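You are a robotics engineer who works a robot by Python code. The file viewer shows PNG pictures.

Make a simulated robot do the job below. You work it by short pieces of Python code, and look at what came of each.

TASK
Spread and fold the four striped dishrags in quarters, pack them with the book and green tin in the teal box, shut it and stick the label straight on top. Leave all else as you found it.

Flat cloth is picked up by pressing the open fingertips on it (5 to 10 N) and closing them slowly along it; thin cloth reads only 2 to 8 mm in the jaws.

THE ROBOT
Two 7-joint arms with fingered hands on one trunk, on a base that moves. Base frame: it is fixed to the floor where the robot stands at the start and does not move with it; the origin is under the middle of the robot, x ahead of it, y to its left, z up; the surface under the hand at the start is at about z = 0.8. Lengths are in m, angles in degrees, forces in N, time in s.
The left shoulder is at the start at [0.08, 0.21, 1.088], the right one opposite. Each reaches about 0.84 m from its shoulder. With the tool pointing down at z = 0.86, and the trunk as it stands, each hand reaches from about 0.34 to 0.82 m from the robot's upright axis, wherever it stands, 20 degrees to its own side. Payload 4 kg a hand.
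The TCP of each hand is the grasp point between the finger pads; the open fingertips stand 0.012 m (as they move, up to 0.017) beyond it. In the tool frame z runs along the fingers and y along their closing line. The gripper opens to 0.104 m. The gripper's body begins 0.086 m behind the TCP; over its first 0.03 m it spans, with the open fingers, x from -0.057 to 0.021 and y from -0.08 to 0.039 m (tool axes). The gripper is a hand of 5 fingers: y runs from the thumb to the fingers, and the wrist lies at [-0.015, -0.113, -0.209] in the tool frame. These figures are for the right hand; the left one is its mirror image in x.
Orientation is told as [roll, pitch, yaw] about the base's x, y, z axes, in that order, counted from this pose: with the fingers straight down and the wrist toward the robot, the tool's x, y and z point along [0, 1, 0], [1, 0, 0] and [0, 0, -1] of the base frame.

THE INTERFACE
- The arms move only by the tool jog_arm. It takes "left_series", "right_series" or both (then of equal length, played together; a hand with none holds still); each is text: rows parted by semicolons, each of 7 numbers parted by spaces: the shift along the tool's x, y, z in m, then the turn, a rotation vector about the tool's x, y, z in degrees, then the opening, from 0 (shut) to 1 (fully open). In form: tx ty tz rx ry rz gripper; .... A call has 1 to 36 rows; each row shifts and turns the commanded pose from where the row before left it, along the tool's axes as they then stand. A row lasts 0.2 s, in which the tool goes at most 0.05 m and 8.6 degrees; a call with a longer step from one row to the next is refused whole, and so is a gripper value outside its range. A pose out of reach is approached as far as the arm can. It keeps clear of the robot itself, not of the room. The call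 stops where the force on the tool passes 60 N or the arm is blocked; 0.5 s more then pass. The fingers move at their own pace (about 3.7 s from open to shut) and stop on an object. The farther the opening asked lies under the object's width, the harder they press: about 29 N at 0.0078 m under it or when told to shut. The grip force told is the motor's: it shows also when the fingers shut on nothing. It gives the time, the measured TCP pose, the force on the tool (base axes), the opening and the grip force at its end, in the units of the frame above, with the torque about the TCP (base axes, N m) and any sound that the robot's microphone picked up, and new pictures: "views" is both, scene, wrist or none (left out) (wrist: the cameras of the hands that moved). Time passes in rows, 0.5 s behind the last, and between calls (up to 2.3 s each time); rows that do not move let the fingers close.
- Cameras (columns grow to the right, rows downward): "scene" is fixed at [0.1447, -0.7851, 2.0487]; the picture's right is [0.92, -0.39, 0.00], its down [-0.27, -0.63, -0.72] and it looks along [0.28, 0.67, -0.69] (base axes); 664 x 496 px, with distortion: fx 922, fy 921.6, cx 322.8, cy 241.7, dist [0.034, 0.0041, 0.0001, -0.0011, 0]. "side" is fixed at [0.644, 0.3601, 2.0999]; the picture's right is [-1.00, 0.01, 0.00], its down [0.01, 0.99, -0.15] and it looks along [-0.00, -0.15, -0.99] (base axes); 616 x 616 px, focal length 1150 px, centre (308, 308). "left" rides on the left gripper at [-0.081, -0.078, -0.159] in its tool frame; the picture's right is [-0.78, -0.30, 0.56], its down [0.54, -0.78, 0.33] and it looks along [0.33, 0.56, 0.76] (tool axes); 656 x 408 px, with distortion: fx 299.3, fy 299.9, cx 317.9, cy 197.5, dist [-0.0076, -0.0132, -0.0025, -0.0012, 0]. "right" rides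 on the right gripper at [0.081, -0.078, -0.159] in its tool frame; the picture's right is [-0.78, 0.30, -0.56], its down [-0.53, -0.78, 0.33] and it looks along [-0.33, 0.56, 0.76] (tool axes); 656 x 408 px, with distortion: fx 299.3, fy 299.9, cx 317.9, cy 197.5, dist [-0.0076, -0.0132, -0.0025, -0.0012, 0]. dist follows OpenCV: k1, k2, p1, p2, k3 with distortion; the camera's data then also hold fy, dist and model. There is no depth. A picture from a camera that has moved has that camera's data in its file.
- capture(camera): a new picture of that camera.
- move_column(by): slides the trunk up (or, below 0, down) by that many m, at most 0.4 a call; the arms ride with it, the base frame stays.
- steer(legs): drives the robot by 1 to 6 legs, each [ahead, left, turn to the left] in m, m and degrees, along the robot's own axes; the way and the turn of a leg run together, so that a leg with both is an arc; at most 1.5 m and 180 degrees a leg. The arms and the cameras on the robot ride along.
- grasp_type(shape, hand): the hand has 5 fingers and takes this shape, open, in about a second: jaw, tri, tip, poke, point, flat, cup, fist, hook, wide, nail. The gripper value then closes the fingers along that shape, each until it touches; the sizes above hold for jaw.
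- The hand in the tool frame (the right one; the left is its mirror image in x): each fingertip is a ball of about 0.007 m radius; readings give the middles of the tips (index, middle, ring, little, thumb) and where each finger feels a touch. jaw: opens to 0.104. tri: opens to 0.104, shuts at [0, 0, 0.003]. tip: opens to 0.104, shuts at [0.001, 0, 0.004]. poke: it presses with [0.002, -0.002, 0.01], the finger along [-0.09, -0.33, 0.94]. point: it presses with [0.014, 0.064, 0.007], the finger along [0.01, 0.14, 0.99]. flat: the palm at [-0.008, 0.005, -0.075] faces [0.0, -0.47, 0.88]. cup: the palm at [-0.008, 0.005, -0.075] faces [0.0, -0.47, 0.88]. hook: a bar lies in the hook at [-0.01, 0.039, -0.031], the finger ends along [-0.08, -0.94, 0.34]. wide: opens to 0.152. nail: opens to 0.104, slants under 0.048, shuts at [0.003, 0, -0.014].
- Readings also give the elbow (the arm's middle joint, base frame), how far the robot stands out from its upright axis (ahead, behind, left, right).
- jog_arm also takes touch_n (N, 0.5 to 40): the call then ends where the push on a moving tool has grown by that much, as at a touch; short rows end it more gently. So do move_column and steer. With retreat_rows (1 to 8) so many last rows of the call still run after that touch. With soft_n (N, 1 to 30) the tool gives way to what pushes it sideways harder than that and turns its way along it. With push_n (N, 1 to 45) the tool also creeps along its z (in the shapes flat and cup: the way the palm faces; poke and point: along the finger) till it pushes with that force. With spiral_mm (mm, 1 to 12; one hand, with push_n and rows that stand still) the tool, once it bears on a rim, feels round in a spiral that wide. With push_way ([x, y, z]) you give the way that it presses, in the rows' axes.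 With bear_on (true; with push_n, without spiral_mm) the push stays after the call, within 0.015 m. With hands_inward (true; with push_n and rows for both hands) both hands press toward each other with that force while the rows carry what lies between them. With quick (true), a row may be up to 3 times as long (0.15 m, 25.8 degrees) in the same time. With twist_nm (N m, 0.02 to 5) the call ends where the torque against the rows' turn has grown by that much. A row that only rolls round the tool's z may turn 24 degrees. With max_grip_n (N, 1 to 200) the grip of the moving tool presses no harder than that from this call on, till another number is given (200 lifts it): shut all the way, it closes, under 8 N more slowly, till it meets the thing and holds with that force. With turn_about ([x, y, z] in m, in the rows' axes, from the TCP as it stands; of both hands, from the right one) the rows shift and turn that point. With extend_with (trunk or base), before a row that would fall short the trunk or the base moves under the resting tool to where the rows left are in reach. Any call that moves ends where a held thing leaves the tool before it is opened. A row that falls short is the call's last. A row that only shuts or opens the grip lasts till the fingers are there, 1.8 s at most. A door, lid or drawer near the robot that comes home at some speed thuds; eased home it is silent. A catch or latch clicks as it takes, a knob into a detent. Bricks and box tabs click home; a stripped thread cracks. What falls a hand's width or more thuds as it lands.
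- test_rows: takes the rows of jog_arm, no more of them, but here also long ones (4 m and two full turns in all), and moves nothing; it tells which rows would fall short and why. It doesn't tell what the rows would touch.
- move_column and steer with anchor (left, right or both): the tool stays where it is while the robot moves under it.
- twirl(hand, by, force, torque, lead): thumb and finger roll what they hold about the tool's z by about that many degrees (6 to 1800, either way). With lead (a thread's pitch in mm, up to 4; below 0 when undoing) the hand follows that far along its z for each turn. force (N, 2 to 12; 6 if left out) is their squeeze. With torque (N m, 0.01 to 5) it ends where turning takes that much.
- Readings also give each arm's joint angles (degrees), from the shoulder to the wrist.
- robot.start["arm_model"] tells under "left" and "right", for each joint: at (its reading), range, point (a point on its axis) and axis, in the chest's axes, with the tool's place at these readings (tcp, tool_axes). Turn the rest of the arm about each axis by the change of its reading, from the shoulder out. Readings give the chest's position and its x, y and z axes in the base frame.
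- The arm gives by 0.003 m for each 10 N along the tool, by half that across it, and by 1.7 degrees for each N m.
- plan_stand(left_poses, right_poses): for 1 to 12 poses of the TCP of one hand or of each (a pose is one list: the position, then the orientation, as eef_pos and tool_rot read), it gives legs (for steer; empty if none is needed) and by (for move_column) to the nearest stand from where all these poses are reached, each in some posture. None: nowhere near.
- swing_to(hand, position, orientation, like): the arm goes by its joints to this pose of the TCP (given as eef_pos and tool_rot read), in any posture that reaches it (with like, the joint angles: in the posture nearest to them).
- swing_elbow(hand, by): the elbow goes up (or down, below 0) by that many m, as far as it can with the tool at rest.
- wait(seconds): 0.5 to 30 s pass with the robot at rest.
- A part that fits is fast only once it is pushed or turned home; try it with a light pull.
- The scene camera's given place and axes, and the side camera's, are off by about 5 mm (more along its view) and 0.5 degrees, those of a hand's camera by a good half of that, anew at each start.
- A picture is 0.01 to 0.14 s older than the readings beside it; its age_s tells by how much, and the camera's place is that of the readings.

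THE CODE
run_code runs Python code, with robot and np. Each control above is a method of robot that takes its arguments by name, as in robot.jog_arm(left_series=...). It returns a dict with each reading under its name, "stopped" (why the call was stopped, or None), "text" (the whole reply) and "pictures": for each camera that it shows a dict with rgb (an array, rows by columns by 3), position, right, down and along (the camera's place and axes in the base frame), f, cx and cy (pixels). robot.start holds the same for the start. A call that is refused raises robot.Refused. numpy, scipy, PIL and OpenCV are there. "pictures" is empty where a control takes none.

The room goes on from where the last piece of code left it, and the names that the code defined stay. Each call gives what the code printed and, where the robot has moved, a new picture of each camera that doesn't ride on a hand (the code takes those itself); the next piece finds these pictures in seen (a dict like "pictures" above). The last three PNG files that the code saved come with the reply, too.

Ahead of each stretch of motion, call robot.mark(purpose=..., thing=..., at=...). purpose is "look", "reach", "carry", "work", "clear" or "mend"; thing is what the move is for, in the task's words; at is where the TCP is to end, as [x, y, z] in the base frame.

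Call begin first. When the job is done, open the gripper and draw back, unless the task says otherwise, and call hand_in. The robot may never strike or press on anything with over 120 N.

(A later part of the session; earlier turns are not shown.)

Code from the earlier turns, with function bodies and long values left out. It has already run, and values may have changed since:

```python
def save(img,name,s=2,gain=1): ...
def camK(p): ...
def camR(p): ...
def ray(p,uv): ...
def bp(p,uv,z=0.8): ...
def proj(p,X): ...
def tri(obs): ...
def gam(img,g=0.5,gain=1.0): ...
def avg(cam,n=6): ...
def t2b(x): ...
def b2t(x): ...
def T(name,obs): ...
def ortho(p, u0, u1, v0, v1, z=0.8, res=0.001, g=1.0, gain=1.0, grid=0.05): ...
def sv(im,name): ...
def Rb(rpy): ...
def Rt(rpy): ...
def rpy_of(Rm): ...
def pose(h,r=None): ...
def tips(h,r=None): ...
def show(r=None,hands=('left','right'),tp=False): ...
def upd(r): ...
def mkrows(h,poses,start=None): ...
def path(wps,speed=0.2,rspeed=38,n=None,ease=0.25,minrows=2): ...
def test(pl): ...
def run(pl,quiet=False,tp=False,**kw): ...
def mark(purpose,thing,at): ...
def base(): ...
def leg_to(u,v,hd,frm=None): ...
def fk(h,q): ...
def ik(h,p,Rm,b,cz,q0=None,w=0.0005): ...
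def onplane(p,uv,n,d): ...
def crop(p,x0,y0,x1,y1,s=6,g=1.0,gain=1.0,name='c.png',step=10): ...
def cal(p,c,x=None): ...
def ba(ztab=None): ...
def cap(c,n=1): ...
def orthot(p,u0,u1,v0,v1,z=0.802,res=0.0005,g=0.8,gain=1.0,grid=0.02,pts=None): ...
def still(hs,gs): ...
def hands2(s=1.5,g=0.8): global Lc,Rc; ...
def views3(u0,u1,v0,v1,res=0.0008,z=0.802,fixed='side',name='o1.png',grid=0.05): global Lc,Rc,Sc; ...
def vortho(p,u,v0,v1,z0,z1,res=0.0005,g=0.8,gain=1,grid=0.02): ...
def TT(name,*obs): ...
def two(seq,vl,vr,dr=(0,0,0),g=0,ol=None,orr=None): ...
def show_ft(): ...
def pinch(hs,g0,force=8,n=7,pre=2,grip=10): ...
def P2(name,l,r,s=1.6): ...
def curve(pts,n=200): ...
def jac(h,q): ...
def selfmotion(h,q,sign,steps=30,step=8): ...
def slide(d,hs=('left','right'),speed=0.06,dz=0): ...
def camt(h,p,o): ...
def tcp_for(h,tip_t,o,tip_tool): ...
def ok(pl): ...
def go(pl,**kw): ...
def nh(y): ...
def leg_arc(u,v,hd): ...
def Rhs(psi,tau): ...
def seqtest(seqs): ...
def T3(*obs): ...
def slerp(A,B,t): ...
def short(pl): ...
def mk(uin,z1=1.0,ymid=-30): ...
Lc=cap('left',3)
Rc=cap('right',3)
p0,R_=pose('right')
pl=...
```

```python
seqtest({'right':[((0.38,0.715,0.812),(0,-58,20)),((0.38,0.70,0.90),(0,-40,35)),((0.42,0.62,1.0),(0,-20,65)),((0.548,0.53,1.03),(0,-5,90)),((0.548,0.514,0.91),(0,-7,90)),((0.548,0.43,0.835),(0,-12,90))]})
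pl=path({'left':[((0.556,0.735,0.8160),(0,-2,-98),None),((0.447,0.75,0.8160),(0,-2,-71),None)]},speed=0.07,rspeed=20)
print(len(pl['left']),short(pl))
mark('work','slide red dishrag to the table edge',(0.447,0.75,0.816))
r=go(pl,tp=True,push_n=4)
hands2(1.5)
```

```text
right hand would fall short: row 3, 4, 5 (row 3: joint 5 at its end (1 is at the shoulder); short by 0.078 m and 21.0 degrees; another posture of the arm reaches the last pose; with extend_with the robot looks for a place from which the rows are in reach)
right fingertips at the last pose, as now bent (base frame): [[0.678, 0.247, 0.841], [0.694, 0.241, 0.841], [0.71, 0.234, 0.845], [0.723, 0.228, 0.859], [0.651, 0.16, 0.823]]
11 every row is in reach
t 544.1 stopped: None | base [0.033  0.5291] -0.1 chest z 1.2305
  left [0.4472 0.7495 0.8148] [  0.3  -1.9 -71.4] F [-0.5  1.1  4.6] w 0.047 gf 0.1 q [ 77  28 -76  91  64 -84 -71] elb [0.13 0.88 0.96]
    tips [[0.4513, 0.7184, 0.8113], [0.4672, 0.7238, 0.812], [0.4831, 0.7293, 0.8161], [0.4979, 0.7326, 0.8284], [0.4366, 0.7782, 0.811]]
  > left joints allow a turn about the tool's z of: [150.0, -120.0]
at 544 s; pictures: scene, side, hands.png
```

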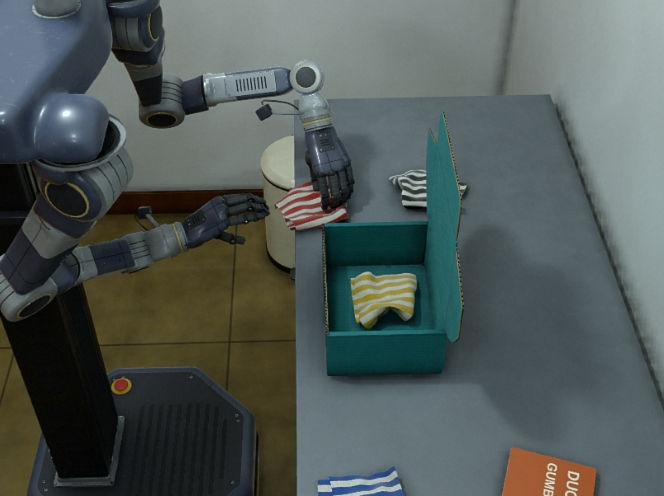

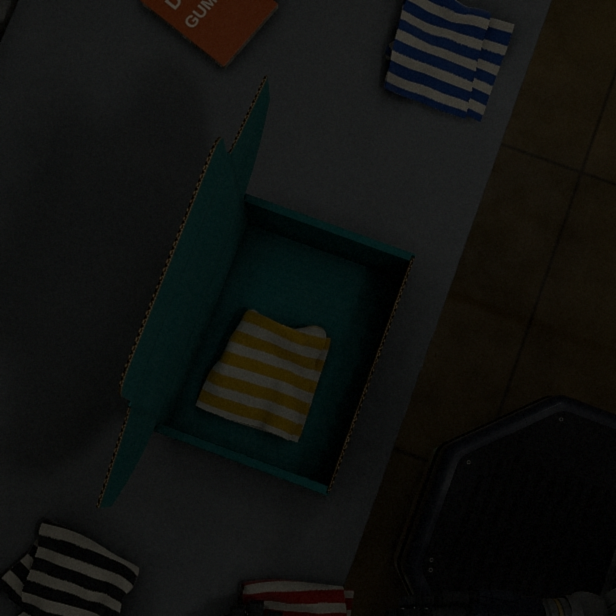

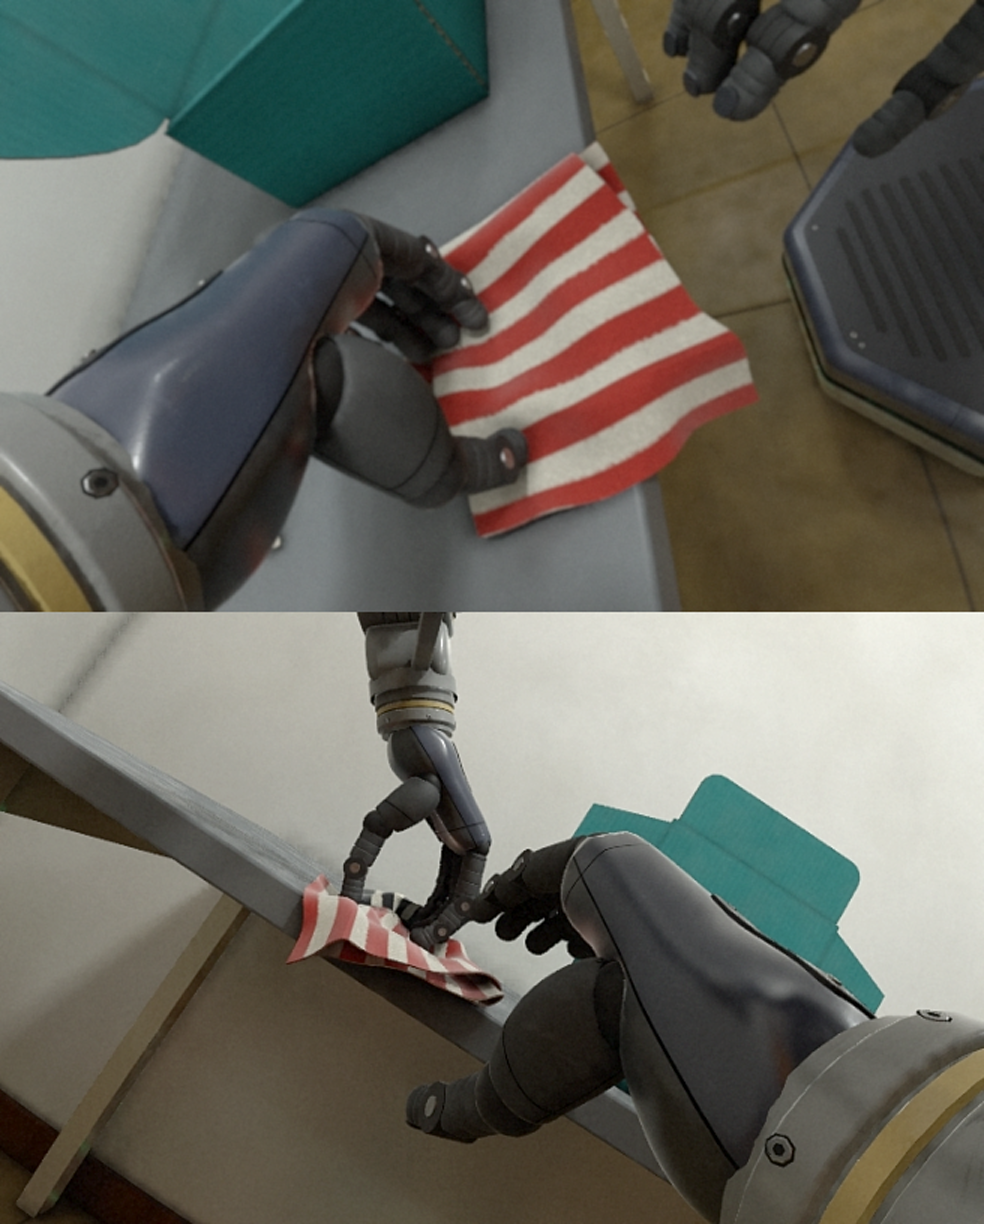

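```python
sv(np.hstack([orthot(Lc,0.30,0.52,0.62,0.86,0.806,0.0004,grid=0.02)]),'o1.png')
import itertools,time
def tst(h,s):
    rows=mkrows(h,[(np.array(p,float),Rt(o) if np.ndim(o)==1 else o,0.0) for p,o in s])
    return robot.test_rows(**{h+'_series':rows})['text'].split('\n')[0]
t0=time.time()
for mid in [[((0.37,0.68,0.90),(0,-58,45)),((0.40,0.60,1.0),(0,-45,70))],
            [((0.36,0.68,0.90),(0,-58,60)),((0.40,0.60,1.0),(0,-45,85))],
            [((0.34,0.66,0.89),(0,-48,33)),((0.42,0.55,1.0),(0,-22,65))],
            [((0.38,0.70,0.90),(0,-30,20)),((0.42,0.60,1.0),(0,-10,45))],
            [((0.42,0.68,0.92),(0,-58,40)),((0.50,0.58,1.03),(0,-50,70))],
            [((0.40,0.68,0.92),(0,-58,50)),((0.48,0.60,1.03),(0,-50,90))],
            ]:
    print(mid,tst('right',[((0.38,0.715,0.812),(0,-58,20))]+mid+[((0.548,0.53,1.03),(0,-5,90)),((0.548,0.514,0.91),(0,-7,90)),((0.548,0.43,0.835),(0,-12,90))])[:130],time.time()-t0)
```

```text
[((0.37, 0.68, 0.9), (0, -58, 45)), ((0.4, 0.6, 1.0), (0, -45, 70))] every row is in reach 0.17878007888793945
[((0.36, 0.68, 0.9), (0, -58, 60)), ((0.4, 0.6, 1.0), (0, -45, 85))] every row is in reach 0.35988306999206543
[((0.34, 0.66, 0.89), (0, -48, 33)), ((0.42, 0.55, 1.0), (0, -22, 65))] every row is in reach 0.47532129287719727
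[((0.38, 0.7, 0.9), (0, -30, 20)), ((0.42, 0.6, 1.0), (0, -10, 45))] right hand would fall short: row 3, 4, 5, 6 (row 3: joint 3, 5, 7 at its end (1 is at the shoulder); short by 0.055 m and 12.0 deg 0.6313560009002686
[((0.42, 0.68, 0.92), (0, -58, 40)), ((0.5, 0.58, 1.03), (0, -50, 70))] every row is in reach 0.8100333213806152
[((0.4, 0.68, 0.92), (0, -58, 50)), ((0.48, 0.6, 1.03), (0, -50, 90))] every row is in reach 0.9936559200286865
at 544 s; pictures: scene, side, o1.png
```

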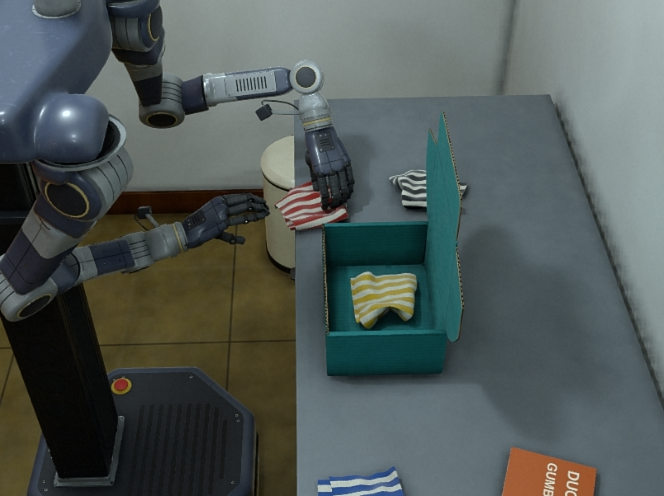

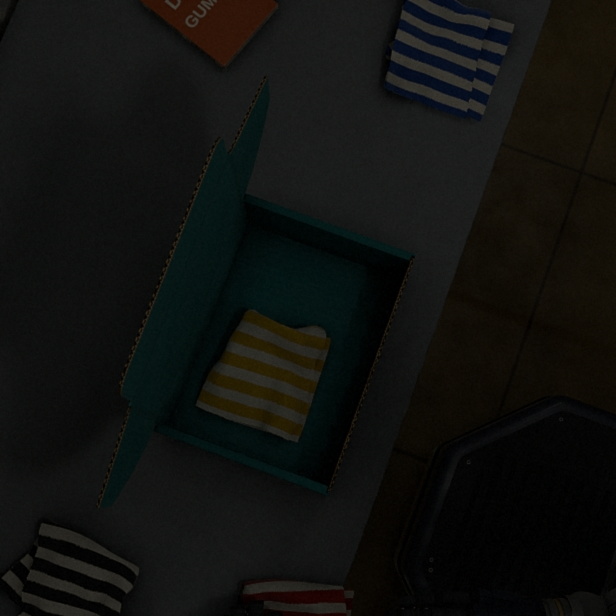

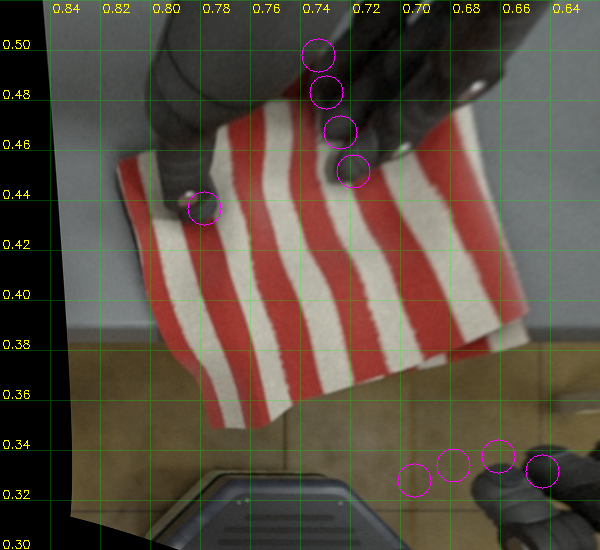

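```python
pL=pose('left')[0]
pl=path({'left':[((0.436,0.7495,pL[2]),None,None),((0.436,0.7495,pL[2]),None,None),((0.436,0.7495,pL[2]),None,None)],
         'right':[((0.35,0.71,0.806),(0,-58,20),0.6),((0.380,0.723,0.808),(0,-58,20),0.5),((0.384,0.724,0.816),(0,-58,20),0.2)]},speed=0.06)
for g in (0.1,0.0,0.0):
    pl['right'].append((pl['right'][-1][0],pl['right'][-1][1],g)); pl['left'].append(pl['left'][-1])
print(len(pl['left']),short(pl),[round(x[2],2) for x in pl['right']])
mark('reach','red dishrag',(0.384,0.724,0.816))
r=go(pl,tp=True,max_grip_n=12)
hands2(1.5)
```

```text
14 every row is in reach [0.74, 0.72, 0.69, 0.66, 0.63, 0.6, 0.57, 0.54, 0.51, 0.32, 0.2, 0.1, 0.0, 0.0]
t 548.5 stopped: None | base [0.033  0.5291] -0.1 chest z 1.2306
  left [0.4364 0.7497 0.8147] [  0.2  -1.8 -71.5] F [-1.2  1.2  4.9] w 0.0473 gf 0.1 q [ 81  26 -77  93  63 -85 -71] elb [0.12 0.87 0.96]
    tips [[0.4405, 0.7186, 0.8111], [0.4563, 0.7239, 0.8118], [0.4723, 0.7294, 0.8159], [0.4871, 0.7326, 0.8282], [0.4266, 0.7789, 0.8111]]
  right [0.3844 0.7246 0.816 ] [ -0.1 -58.1  20.2] F [-1.1  2.3 -3. ] w 0.0067 gf 12.2 q [ 48 -25 -92  57  25  50 -45] elb [0.02 0.4  0.96]
    tips [[0.3896, 0.7322, 0.8203], [0.395, 0.717, 0.8221], [0.3971, 0.6998, 0.8199], [0.3928, 0.6822, 0.8281], [0.3814, 0.7237, 0.8089]]
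  > left_mean force: [-0.8, 1.39, 5.01]
  > right_mean force: [-0.29, 2.52, -3.18]
  > left joints allow a turn about the tool's z of: [150.0, -110.0]
  > right joints allow a turn about the tool's z of: [0.0, -310.0]
at 548 s; pictures: scene, side, hands.png
```

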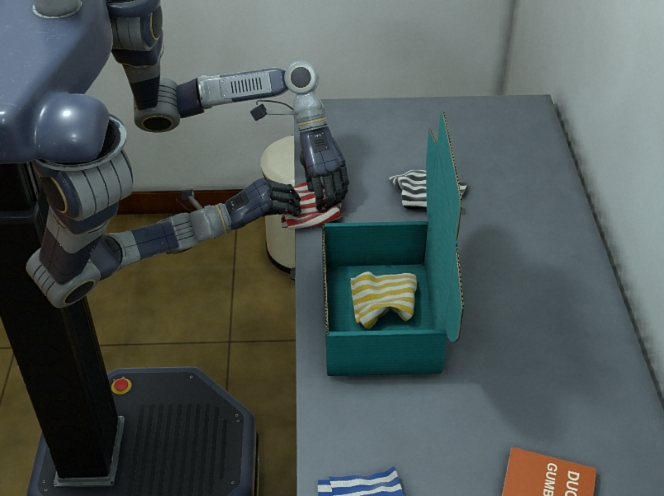

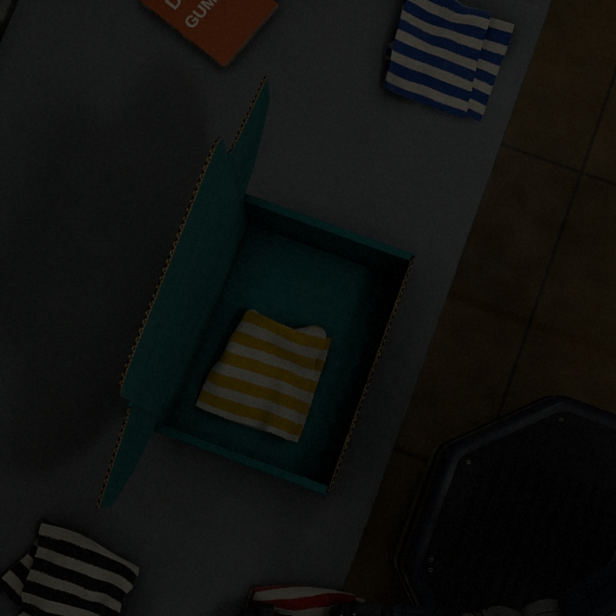

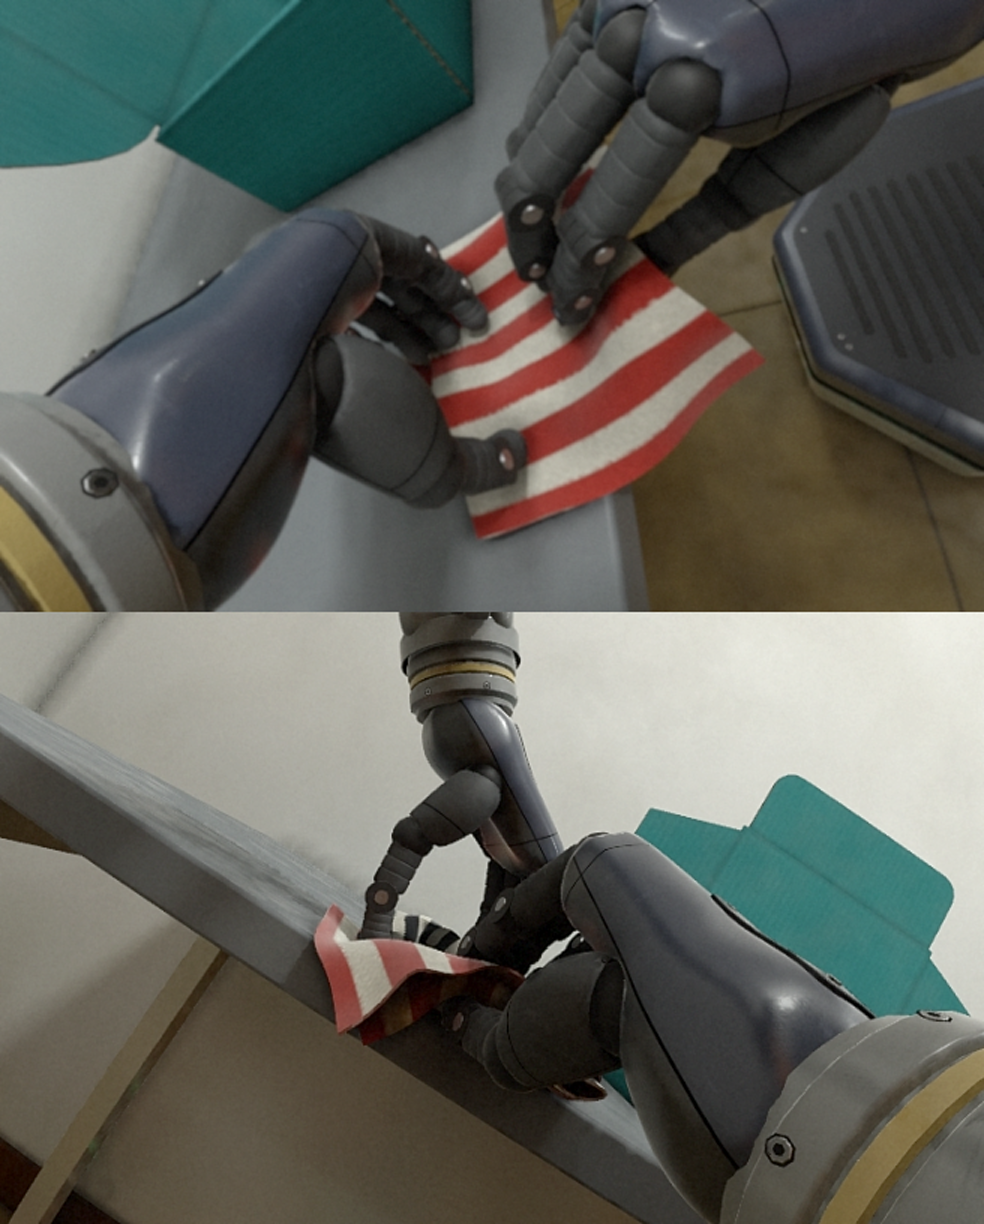

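```python
pl=path({'left':[((0.444,0.755,0.845),None,0.45),((0.50,0.79,0.90),(0,-2,-68),0.45),((0.60,0.81,0.925),(0,-2,-62),0.45),((0.665,0.79,0.90),(0,-2,-58),0.45)],
         'right':[((0.383,0.724,0.819),None,None),((0.385,0.70,0.905),(0,-55,42),None),((0.44,0.62,1.02),(0,-40,70),None),((0.54,0.535,1.035),(0,-8,90),None)]},speed=0.15,rspeed=32)
print(len(pl['left']),short(pl))
mark('carry','red dishrag',(0.54,0.535,1.035))
r=go(pl,tp=True)
hands2(1.5)
```

```text
21 every row is in reach
t 553.4 stopped: None | base [0.033  0.5291] -0.1 chest z 1.2306
  left [0.6648 0.7913 0.898 ] [ -0.3  -2.  -58.1] F [-1.   0.8  0.6] w 0.0473 gf 0.1 q [ 37  62 -53  46  79 -74 -64] elb [0.31 0.91 1.08]
    tips [[0.6759, 0.762, 0.8946], [0.6901, 0.7708, 0.8951], [0.7044, 0.7799, 0.899], [0.7181, 0.7865, 0.9112], [0.6476, 0.8182, 0.8942]]
  right [0.54   0.5343 1.0347] [ 0.  -8.  89.7] F [-0.4 -0.7 -0.8] w 0.0053 gf 11.7 q [ -12   51    4   78   45 -112  -57] elb [0.33 0.37 1.03]
    tips [[0.5332, 0.542, 1.0322], [0.5509, 0.5435, 1.033], [0.5678, 0.5373, 1.035], [0.5817, 0.5367, 1.0471], [0.5385, 0.5267, 1.0316]]
  > left joints allow a turn about the tool's z of: [30.0, -170.0]
  > right joints allow a turn about the tool's z of: [240.0, -110.0]
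  off goal left [-0.0002  0.0013 -0.002 ]
at 554 s; pictures: scene, side, hands.png
```

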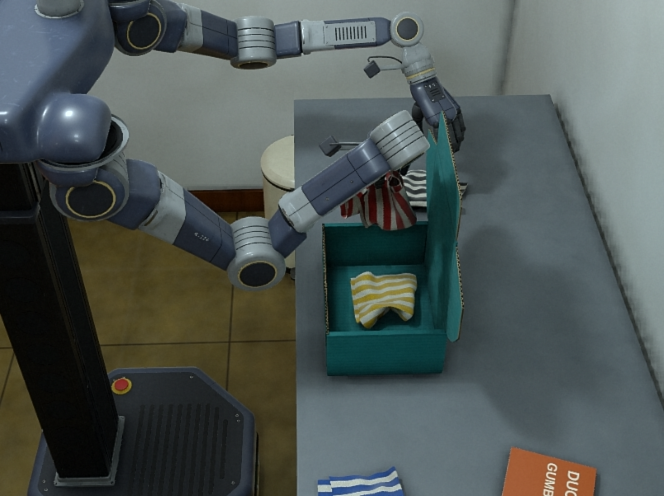

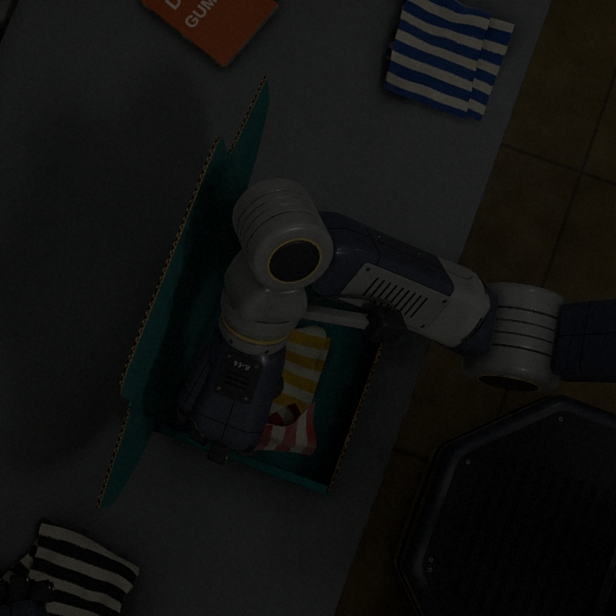

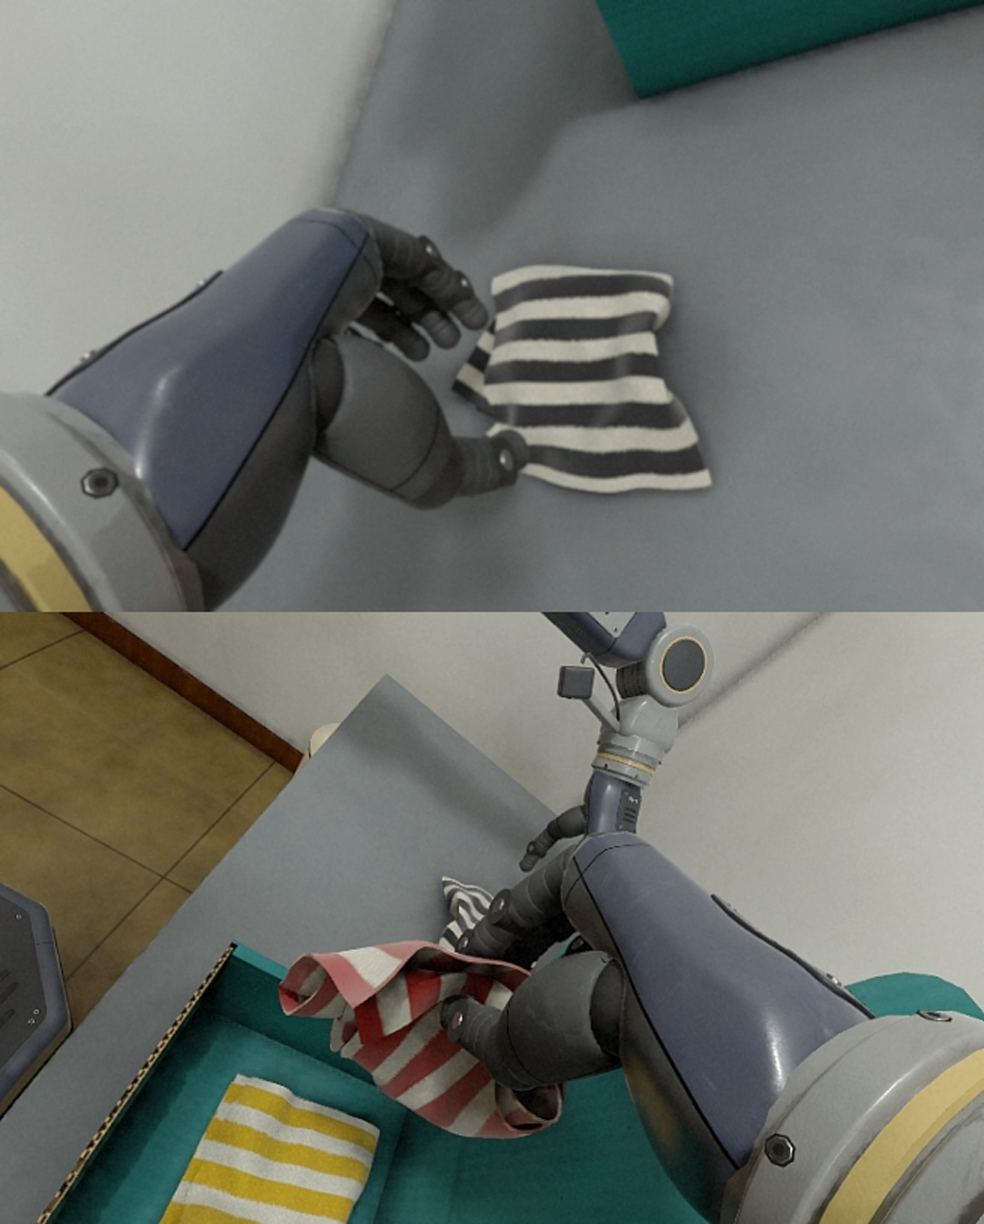

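```python
Sc=cap('scene',3); Sd=cap('side',4)
a=crop(Sc,320,150,450,250,s=7,g=0.7,name=None); b=crop(Sd,220,370,350,470,s=7,g=0.55,gain=2.5,name=None)
sv(np.hstack([a,b]),'c.png')
crop(Rc,170,200,400,370,s=5,g=0.8,name='c2.png')
sv(orthot(Lc,0.55,0.80,0.66,0.90,0.806,0.0004,grid=0.02),'o1.png')
```

```text
at 554 s; pictures: c.png, c2.png, o1.png
```

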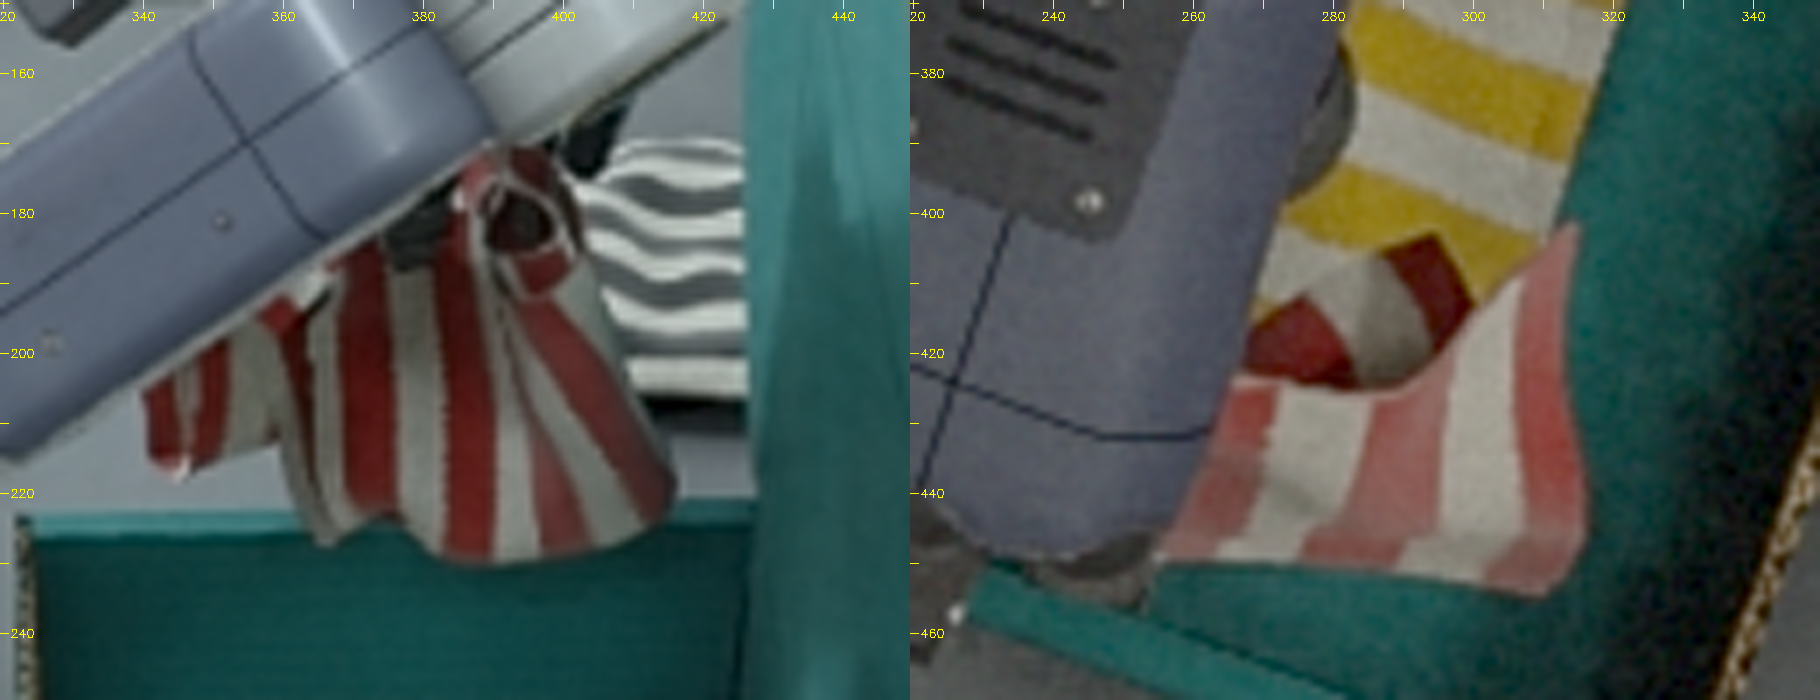

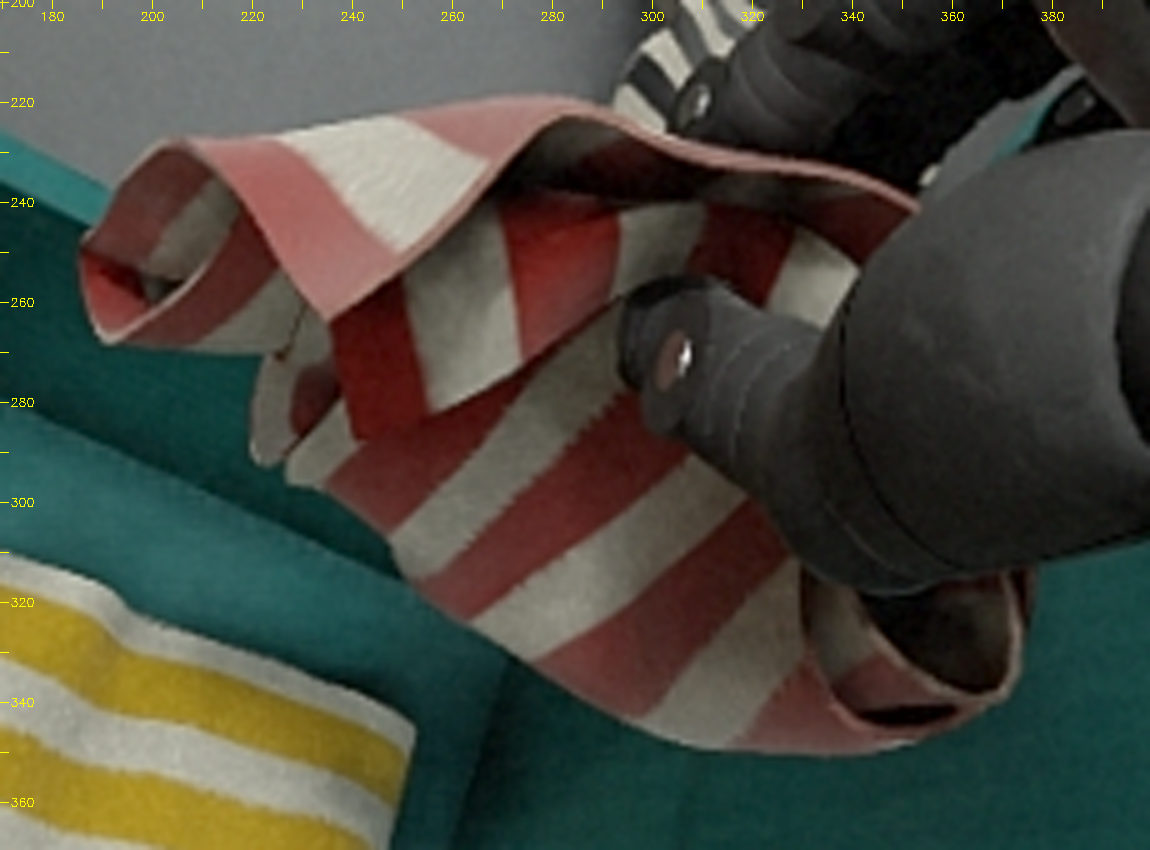

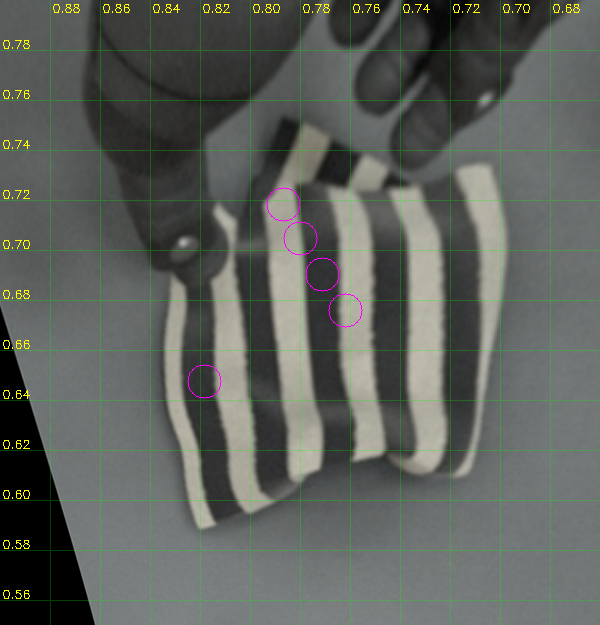

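```python
pl=path({'right':[((0.548,0.526,0.95),(0,-6,90),None),((0.55,0.516,0.905),(0,-6,90),None),((0.55,0.478,0.875),(0,-7,90),None),((0.55,0.432,0.850),(0,-8,90),None),((0.55,0.434,0.832),(0,-10,90),None)],
         'left':[((0.685,0.775,0.865),(0,-2,-63),None),((0.696,0.767,0.845),(0,-2,-66),None),((0.698,0.765,0.832),None,None),((0.698,0.765,0.822),None,None),((0.698,0.765,0.8165),None,None)]},speed=0.11)
print(len(pl['left']),short(pl))
mark('carry','red dishrag into the teal box',(0.55,0.434,0.832))
r=go(pl,tp=True)
hands2(1.5)
```

```text
16 every row is in reach
t 558.1 stopped: None | base [0.033  0.5291] -0.1 chest z 1.2306
  right [0.5503 0.4338 0.8326] [  0.2 -10.   90.2] F [ 0.1 -1.4  0.8] w 0.0053 gf 11.4 q [  2  35   5  61  44 -98 -90] elb [0.27 0.32 0.97]
    tips [[0.5434, 0.4416, 0.8303], [0.5611, 0.4433, 0.8312], [0.5781, 0.4371, 0.833], [0.592, 0.4363, 0.8449], [0.5488, 0.4264, 0.8293]]
  left [0.6985 0.7657 0.8169] [  0.1  -2.  -65.7] F [ 0.5 -0.4  1.6] w 0.0465 gf 0.1 q [ 15  69 -45   2  86 -68 -95] elb [0.38 0.83 1.11]
    tips [[0.7057, 0.7352, 0.8135], [0.7209, 0.742, 0.8141], [0.7362, 0.7491, 0.8181], [0.7506, 0.7539, 0.8304], [0.6858, 0.7938, 0.8127]]
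  > left joints allow a turn about the tool's z of: [0.0, -150.0]
  > right joints allow a turn about the tool's z of: [260.0, -90.0]
at 558 s; pictures: scene, side, hands.png
```

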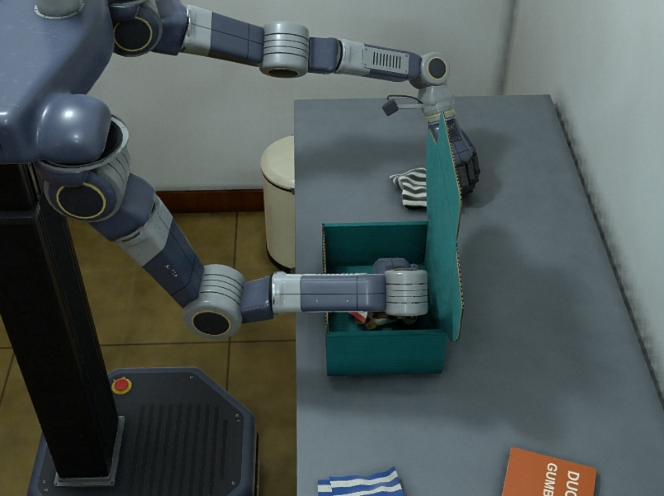

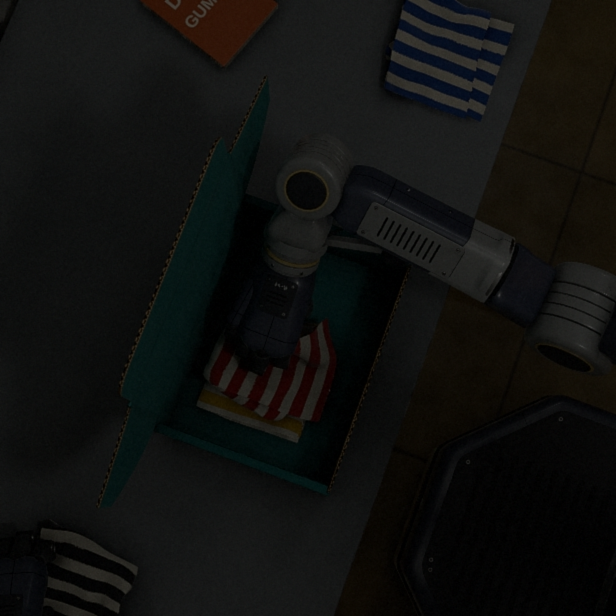

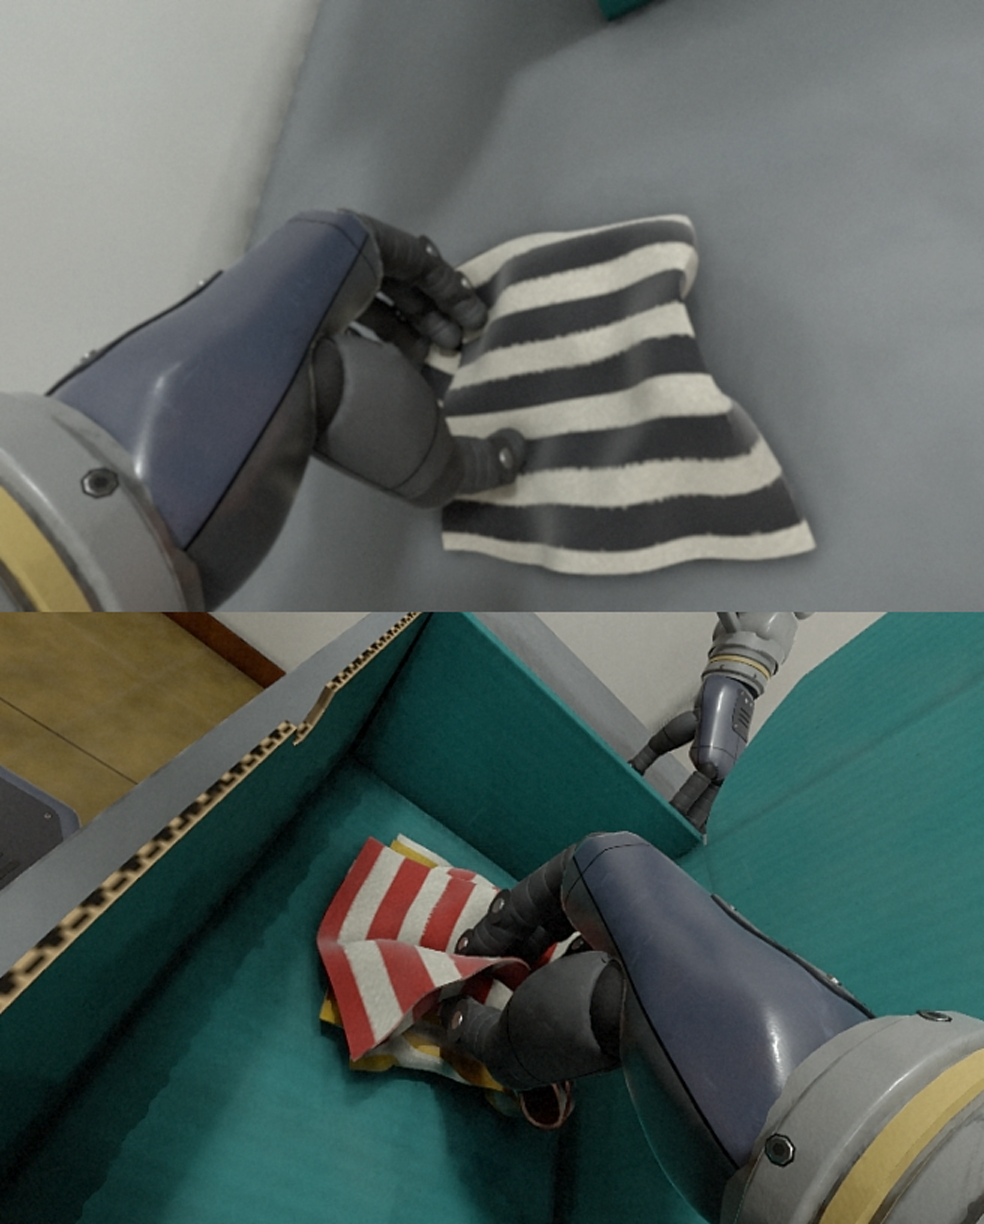

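```python
p0,R_=pose('right'); pL,RL=pose('left')
pl=path({'right':[((0.55,0.412,0.840),(0,-7,90),0.33),((0.55,0.395,0.856),(0,-4,90),0.33),((0.547,0.405,0.90),(0,-4,90),0.33),((0.51,0.47,0.99),(0,-8,85),0.4)]},speed=0.12)
pl['right']=[(p0,R_,0.17),(p0,R_,0.3),(p0,R_,0.33)]+[(a,b,max(g,0.33)) for a,b,g in pl['right']]
N=len(pl['right'])
l=path({'left':[((0.55,0.765,0.8138),(0,-2,-60),None)]},n=N-2)['left']
pl['left']=[(pL+[0,0,-0.002],RL,0.45),(np.array([pL[0],pL[1],0.8138]),RL,0.45)]+[(np.array([a[0],a[1],0.8138]),b,g) for a,b,g in l]
print(N,len(pl['left']),short(pl))
mark('clear','red dishrag',(0.51,0.47,0.99))
r=go(pl,tp=True)
views3(0.40,0.70,0.30,0.86,res=0.001)
hands2(1.5)
```

```text
15 15 every row is in reach
t 561.6 stopped: None | base [0.033  0.5291] -0.1 chest z 1.2311
  right [0.509  0.4711 0.9898] [-0.2 -8.1 85. ] F [ 0.3 -1.8 -1. ] w 0.0409 gf 0.1 q [   1   38   -4   90   51 -110  -57] elb [0.28 0.31 0.98]
    tips [[0.5057, 0.4995, 0.9898], [0.5223, 0.4975, 0.9897], [0.5379, 0.4965, 0.9944], [0.5533, 0.4951, 1.0063], [0.5067, 0.4441, 0.9828]]
  left [0.55   0.7654 0.816 ] [  0.1  -1.9 -60.1] F [0.9 0.5 7.5] w 0.0468 gf 0.1 q [ 56  39 -63  73  68 -72 -62] elb [0.2  0.9  0.99]
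    tips [[0.5601, 0.7356, 0.8125], [0.5746, 0.744, 0.8131], [0.5892, 0.7525, 0.8172], [0.603, 0.7586, 0.8295], [0.5336, 0.7914, 0.812]]
  > left joints allow a turn about the tool's z of: [120.0, -170.0]
  > right joints allow a turn about the tool's z of: [270.0, -140.0]
  off goal left [-0.      0.0004  0.0022]
at 562 s; pictures: scene, side, o1.png, hands.png
```

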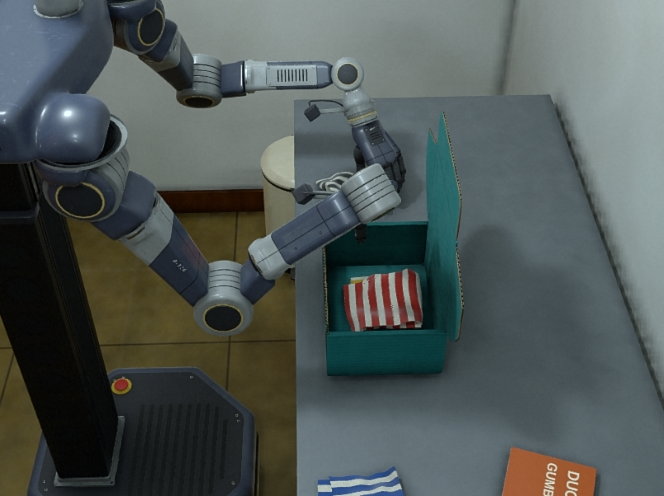

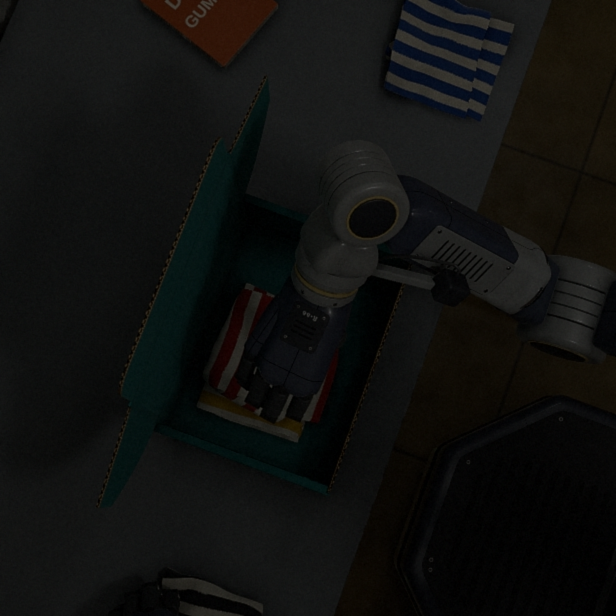

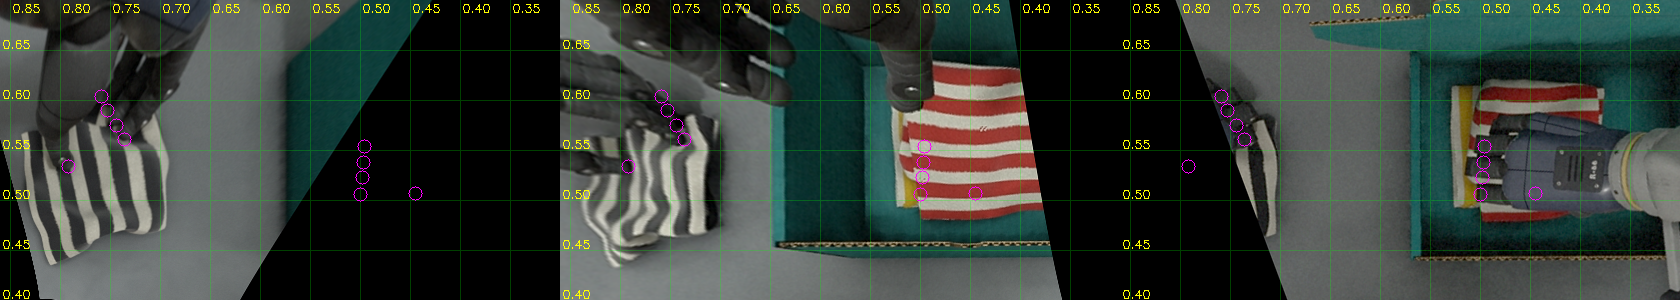

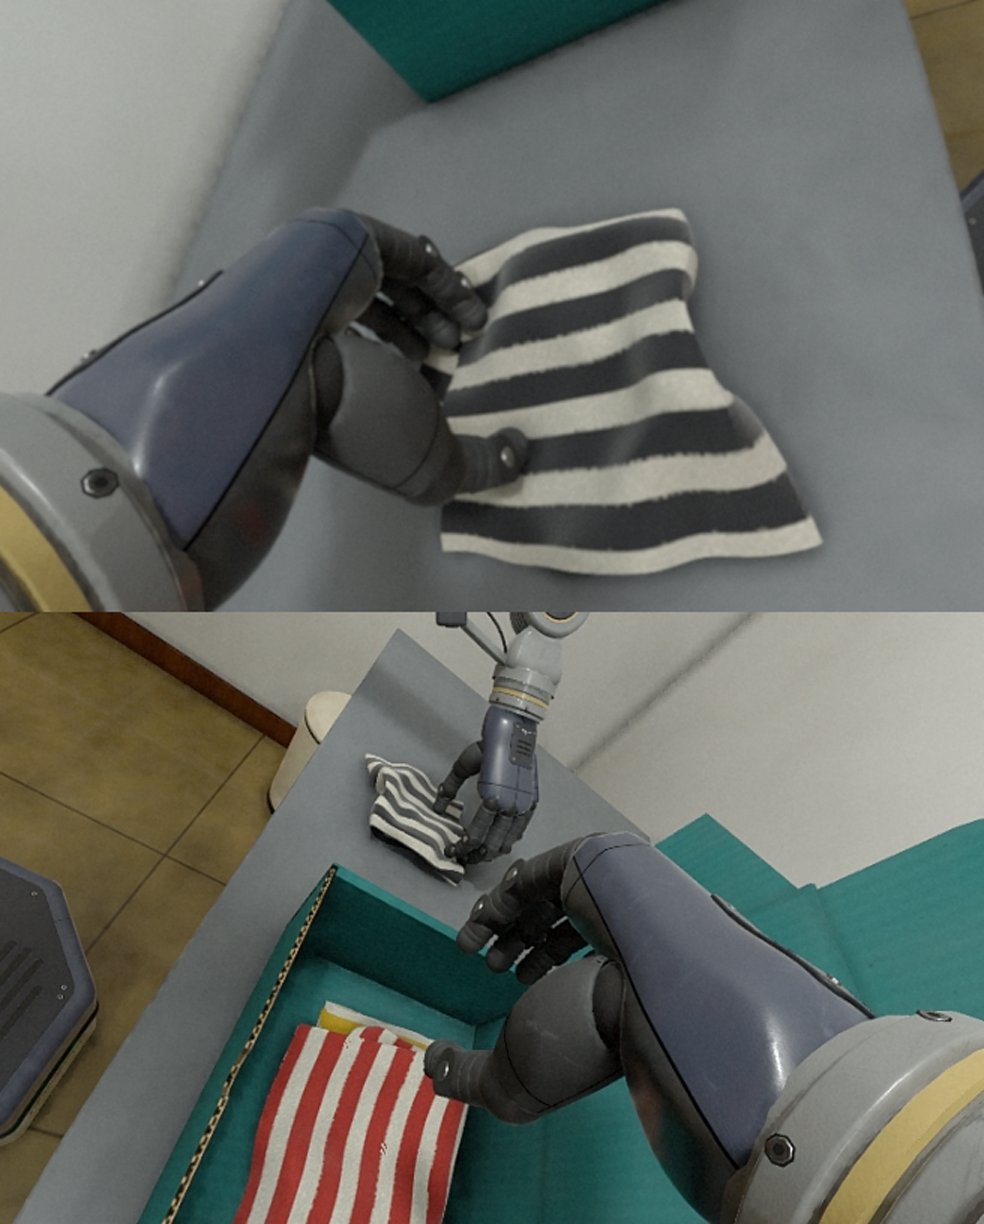

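```python
pl=path({'right':[((0.42,0.55,0.99),(0,-25,65),0.5),((0.325,0.64,0.89),(0,-48,35),0.7),((0.305,0.68,0.812),(0,-55,20),0.75)]},speed=0.2)
N=len(pl['right'])
pl['left']=path({'left':[((0.447,0.75,0.8152),(0,-2,-57),None)]},n=N)['left']
print(N,len(pl['left']),short(pl))
mark('work','slide black dishrag to the table edge',(0.447,0.75,0.815))
r=go(pl,tp=True)
hands2(1.5)
sv(np.hstack([orthot(Lc,0.30,0.52,0.62,0.86,0.806,0.0004,grid=0.02)]),'o1.png')
```

```text
15 15 every row is in reach
t 565.7 stopped: None | base [0.033  0.5291] -0.1 chest z 1.2308
  right [0.3049 0.679  0.8118] [ -0.2 -55.   20.1] F [-0.3 -0.2 -1.6] w 0.0767 gf 0.1 q [ 18 -31 -66  68  27  52 -48] elb [-0.04  0.35  0.98]
    tips [[0.3309, 0.694, 0.8475], [0.3373, 0.6781, 0.8466], [0.3401, 0.6615, 0.8499], [0.3339, 0.6445, 0.8572], [0.2817, 0.6704, 0.7718]]
  left [0.4472 0.7497 0.816 ] [  0.2  -1.7 -57. ] F [0.9 1.3 8.4] w 0.047 gf 0.0 q [ 85  19 -76  97  53 -83 -62] elb [0.1  0.83 0.94]
    tips [[0.459, 0.7206, 0.8124], [0.473, 0.7297, 0.813], [0.4871, 0.739, 0.8171], [0.5006, 0.7458, 0.8294], [0.4302, 0.7759, 0.8124]]
  > left joints allow a turn about the tool's z of: [160.0, -100.0]
  > right joints allow a turn about the tool's z of: [0.0, -260.0]
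at 566 s; pictures: scene, side, hands.png, o1.png
```

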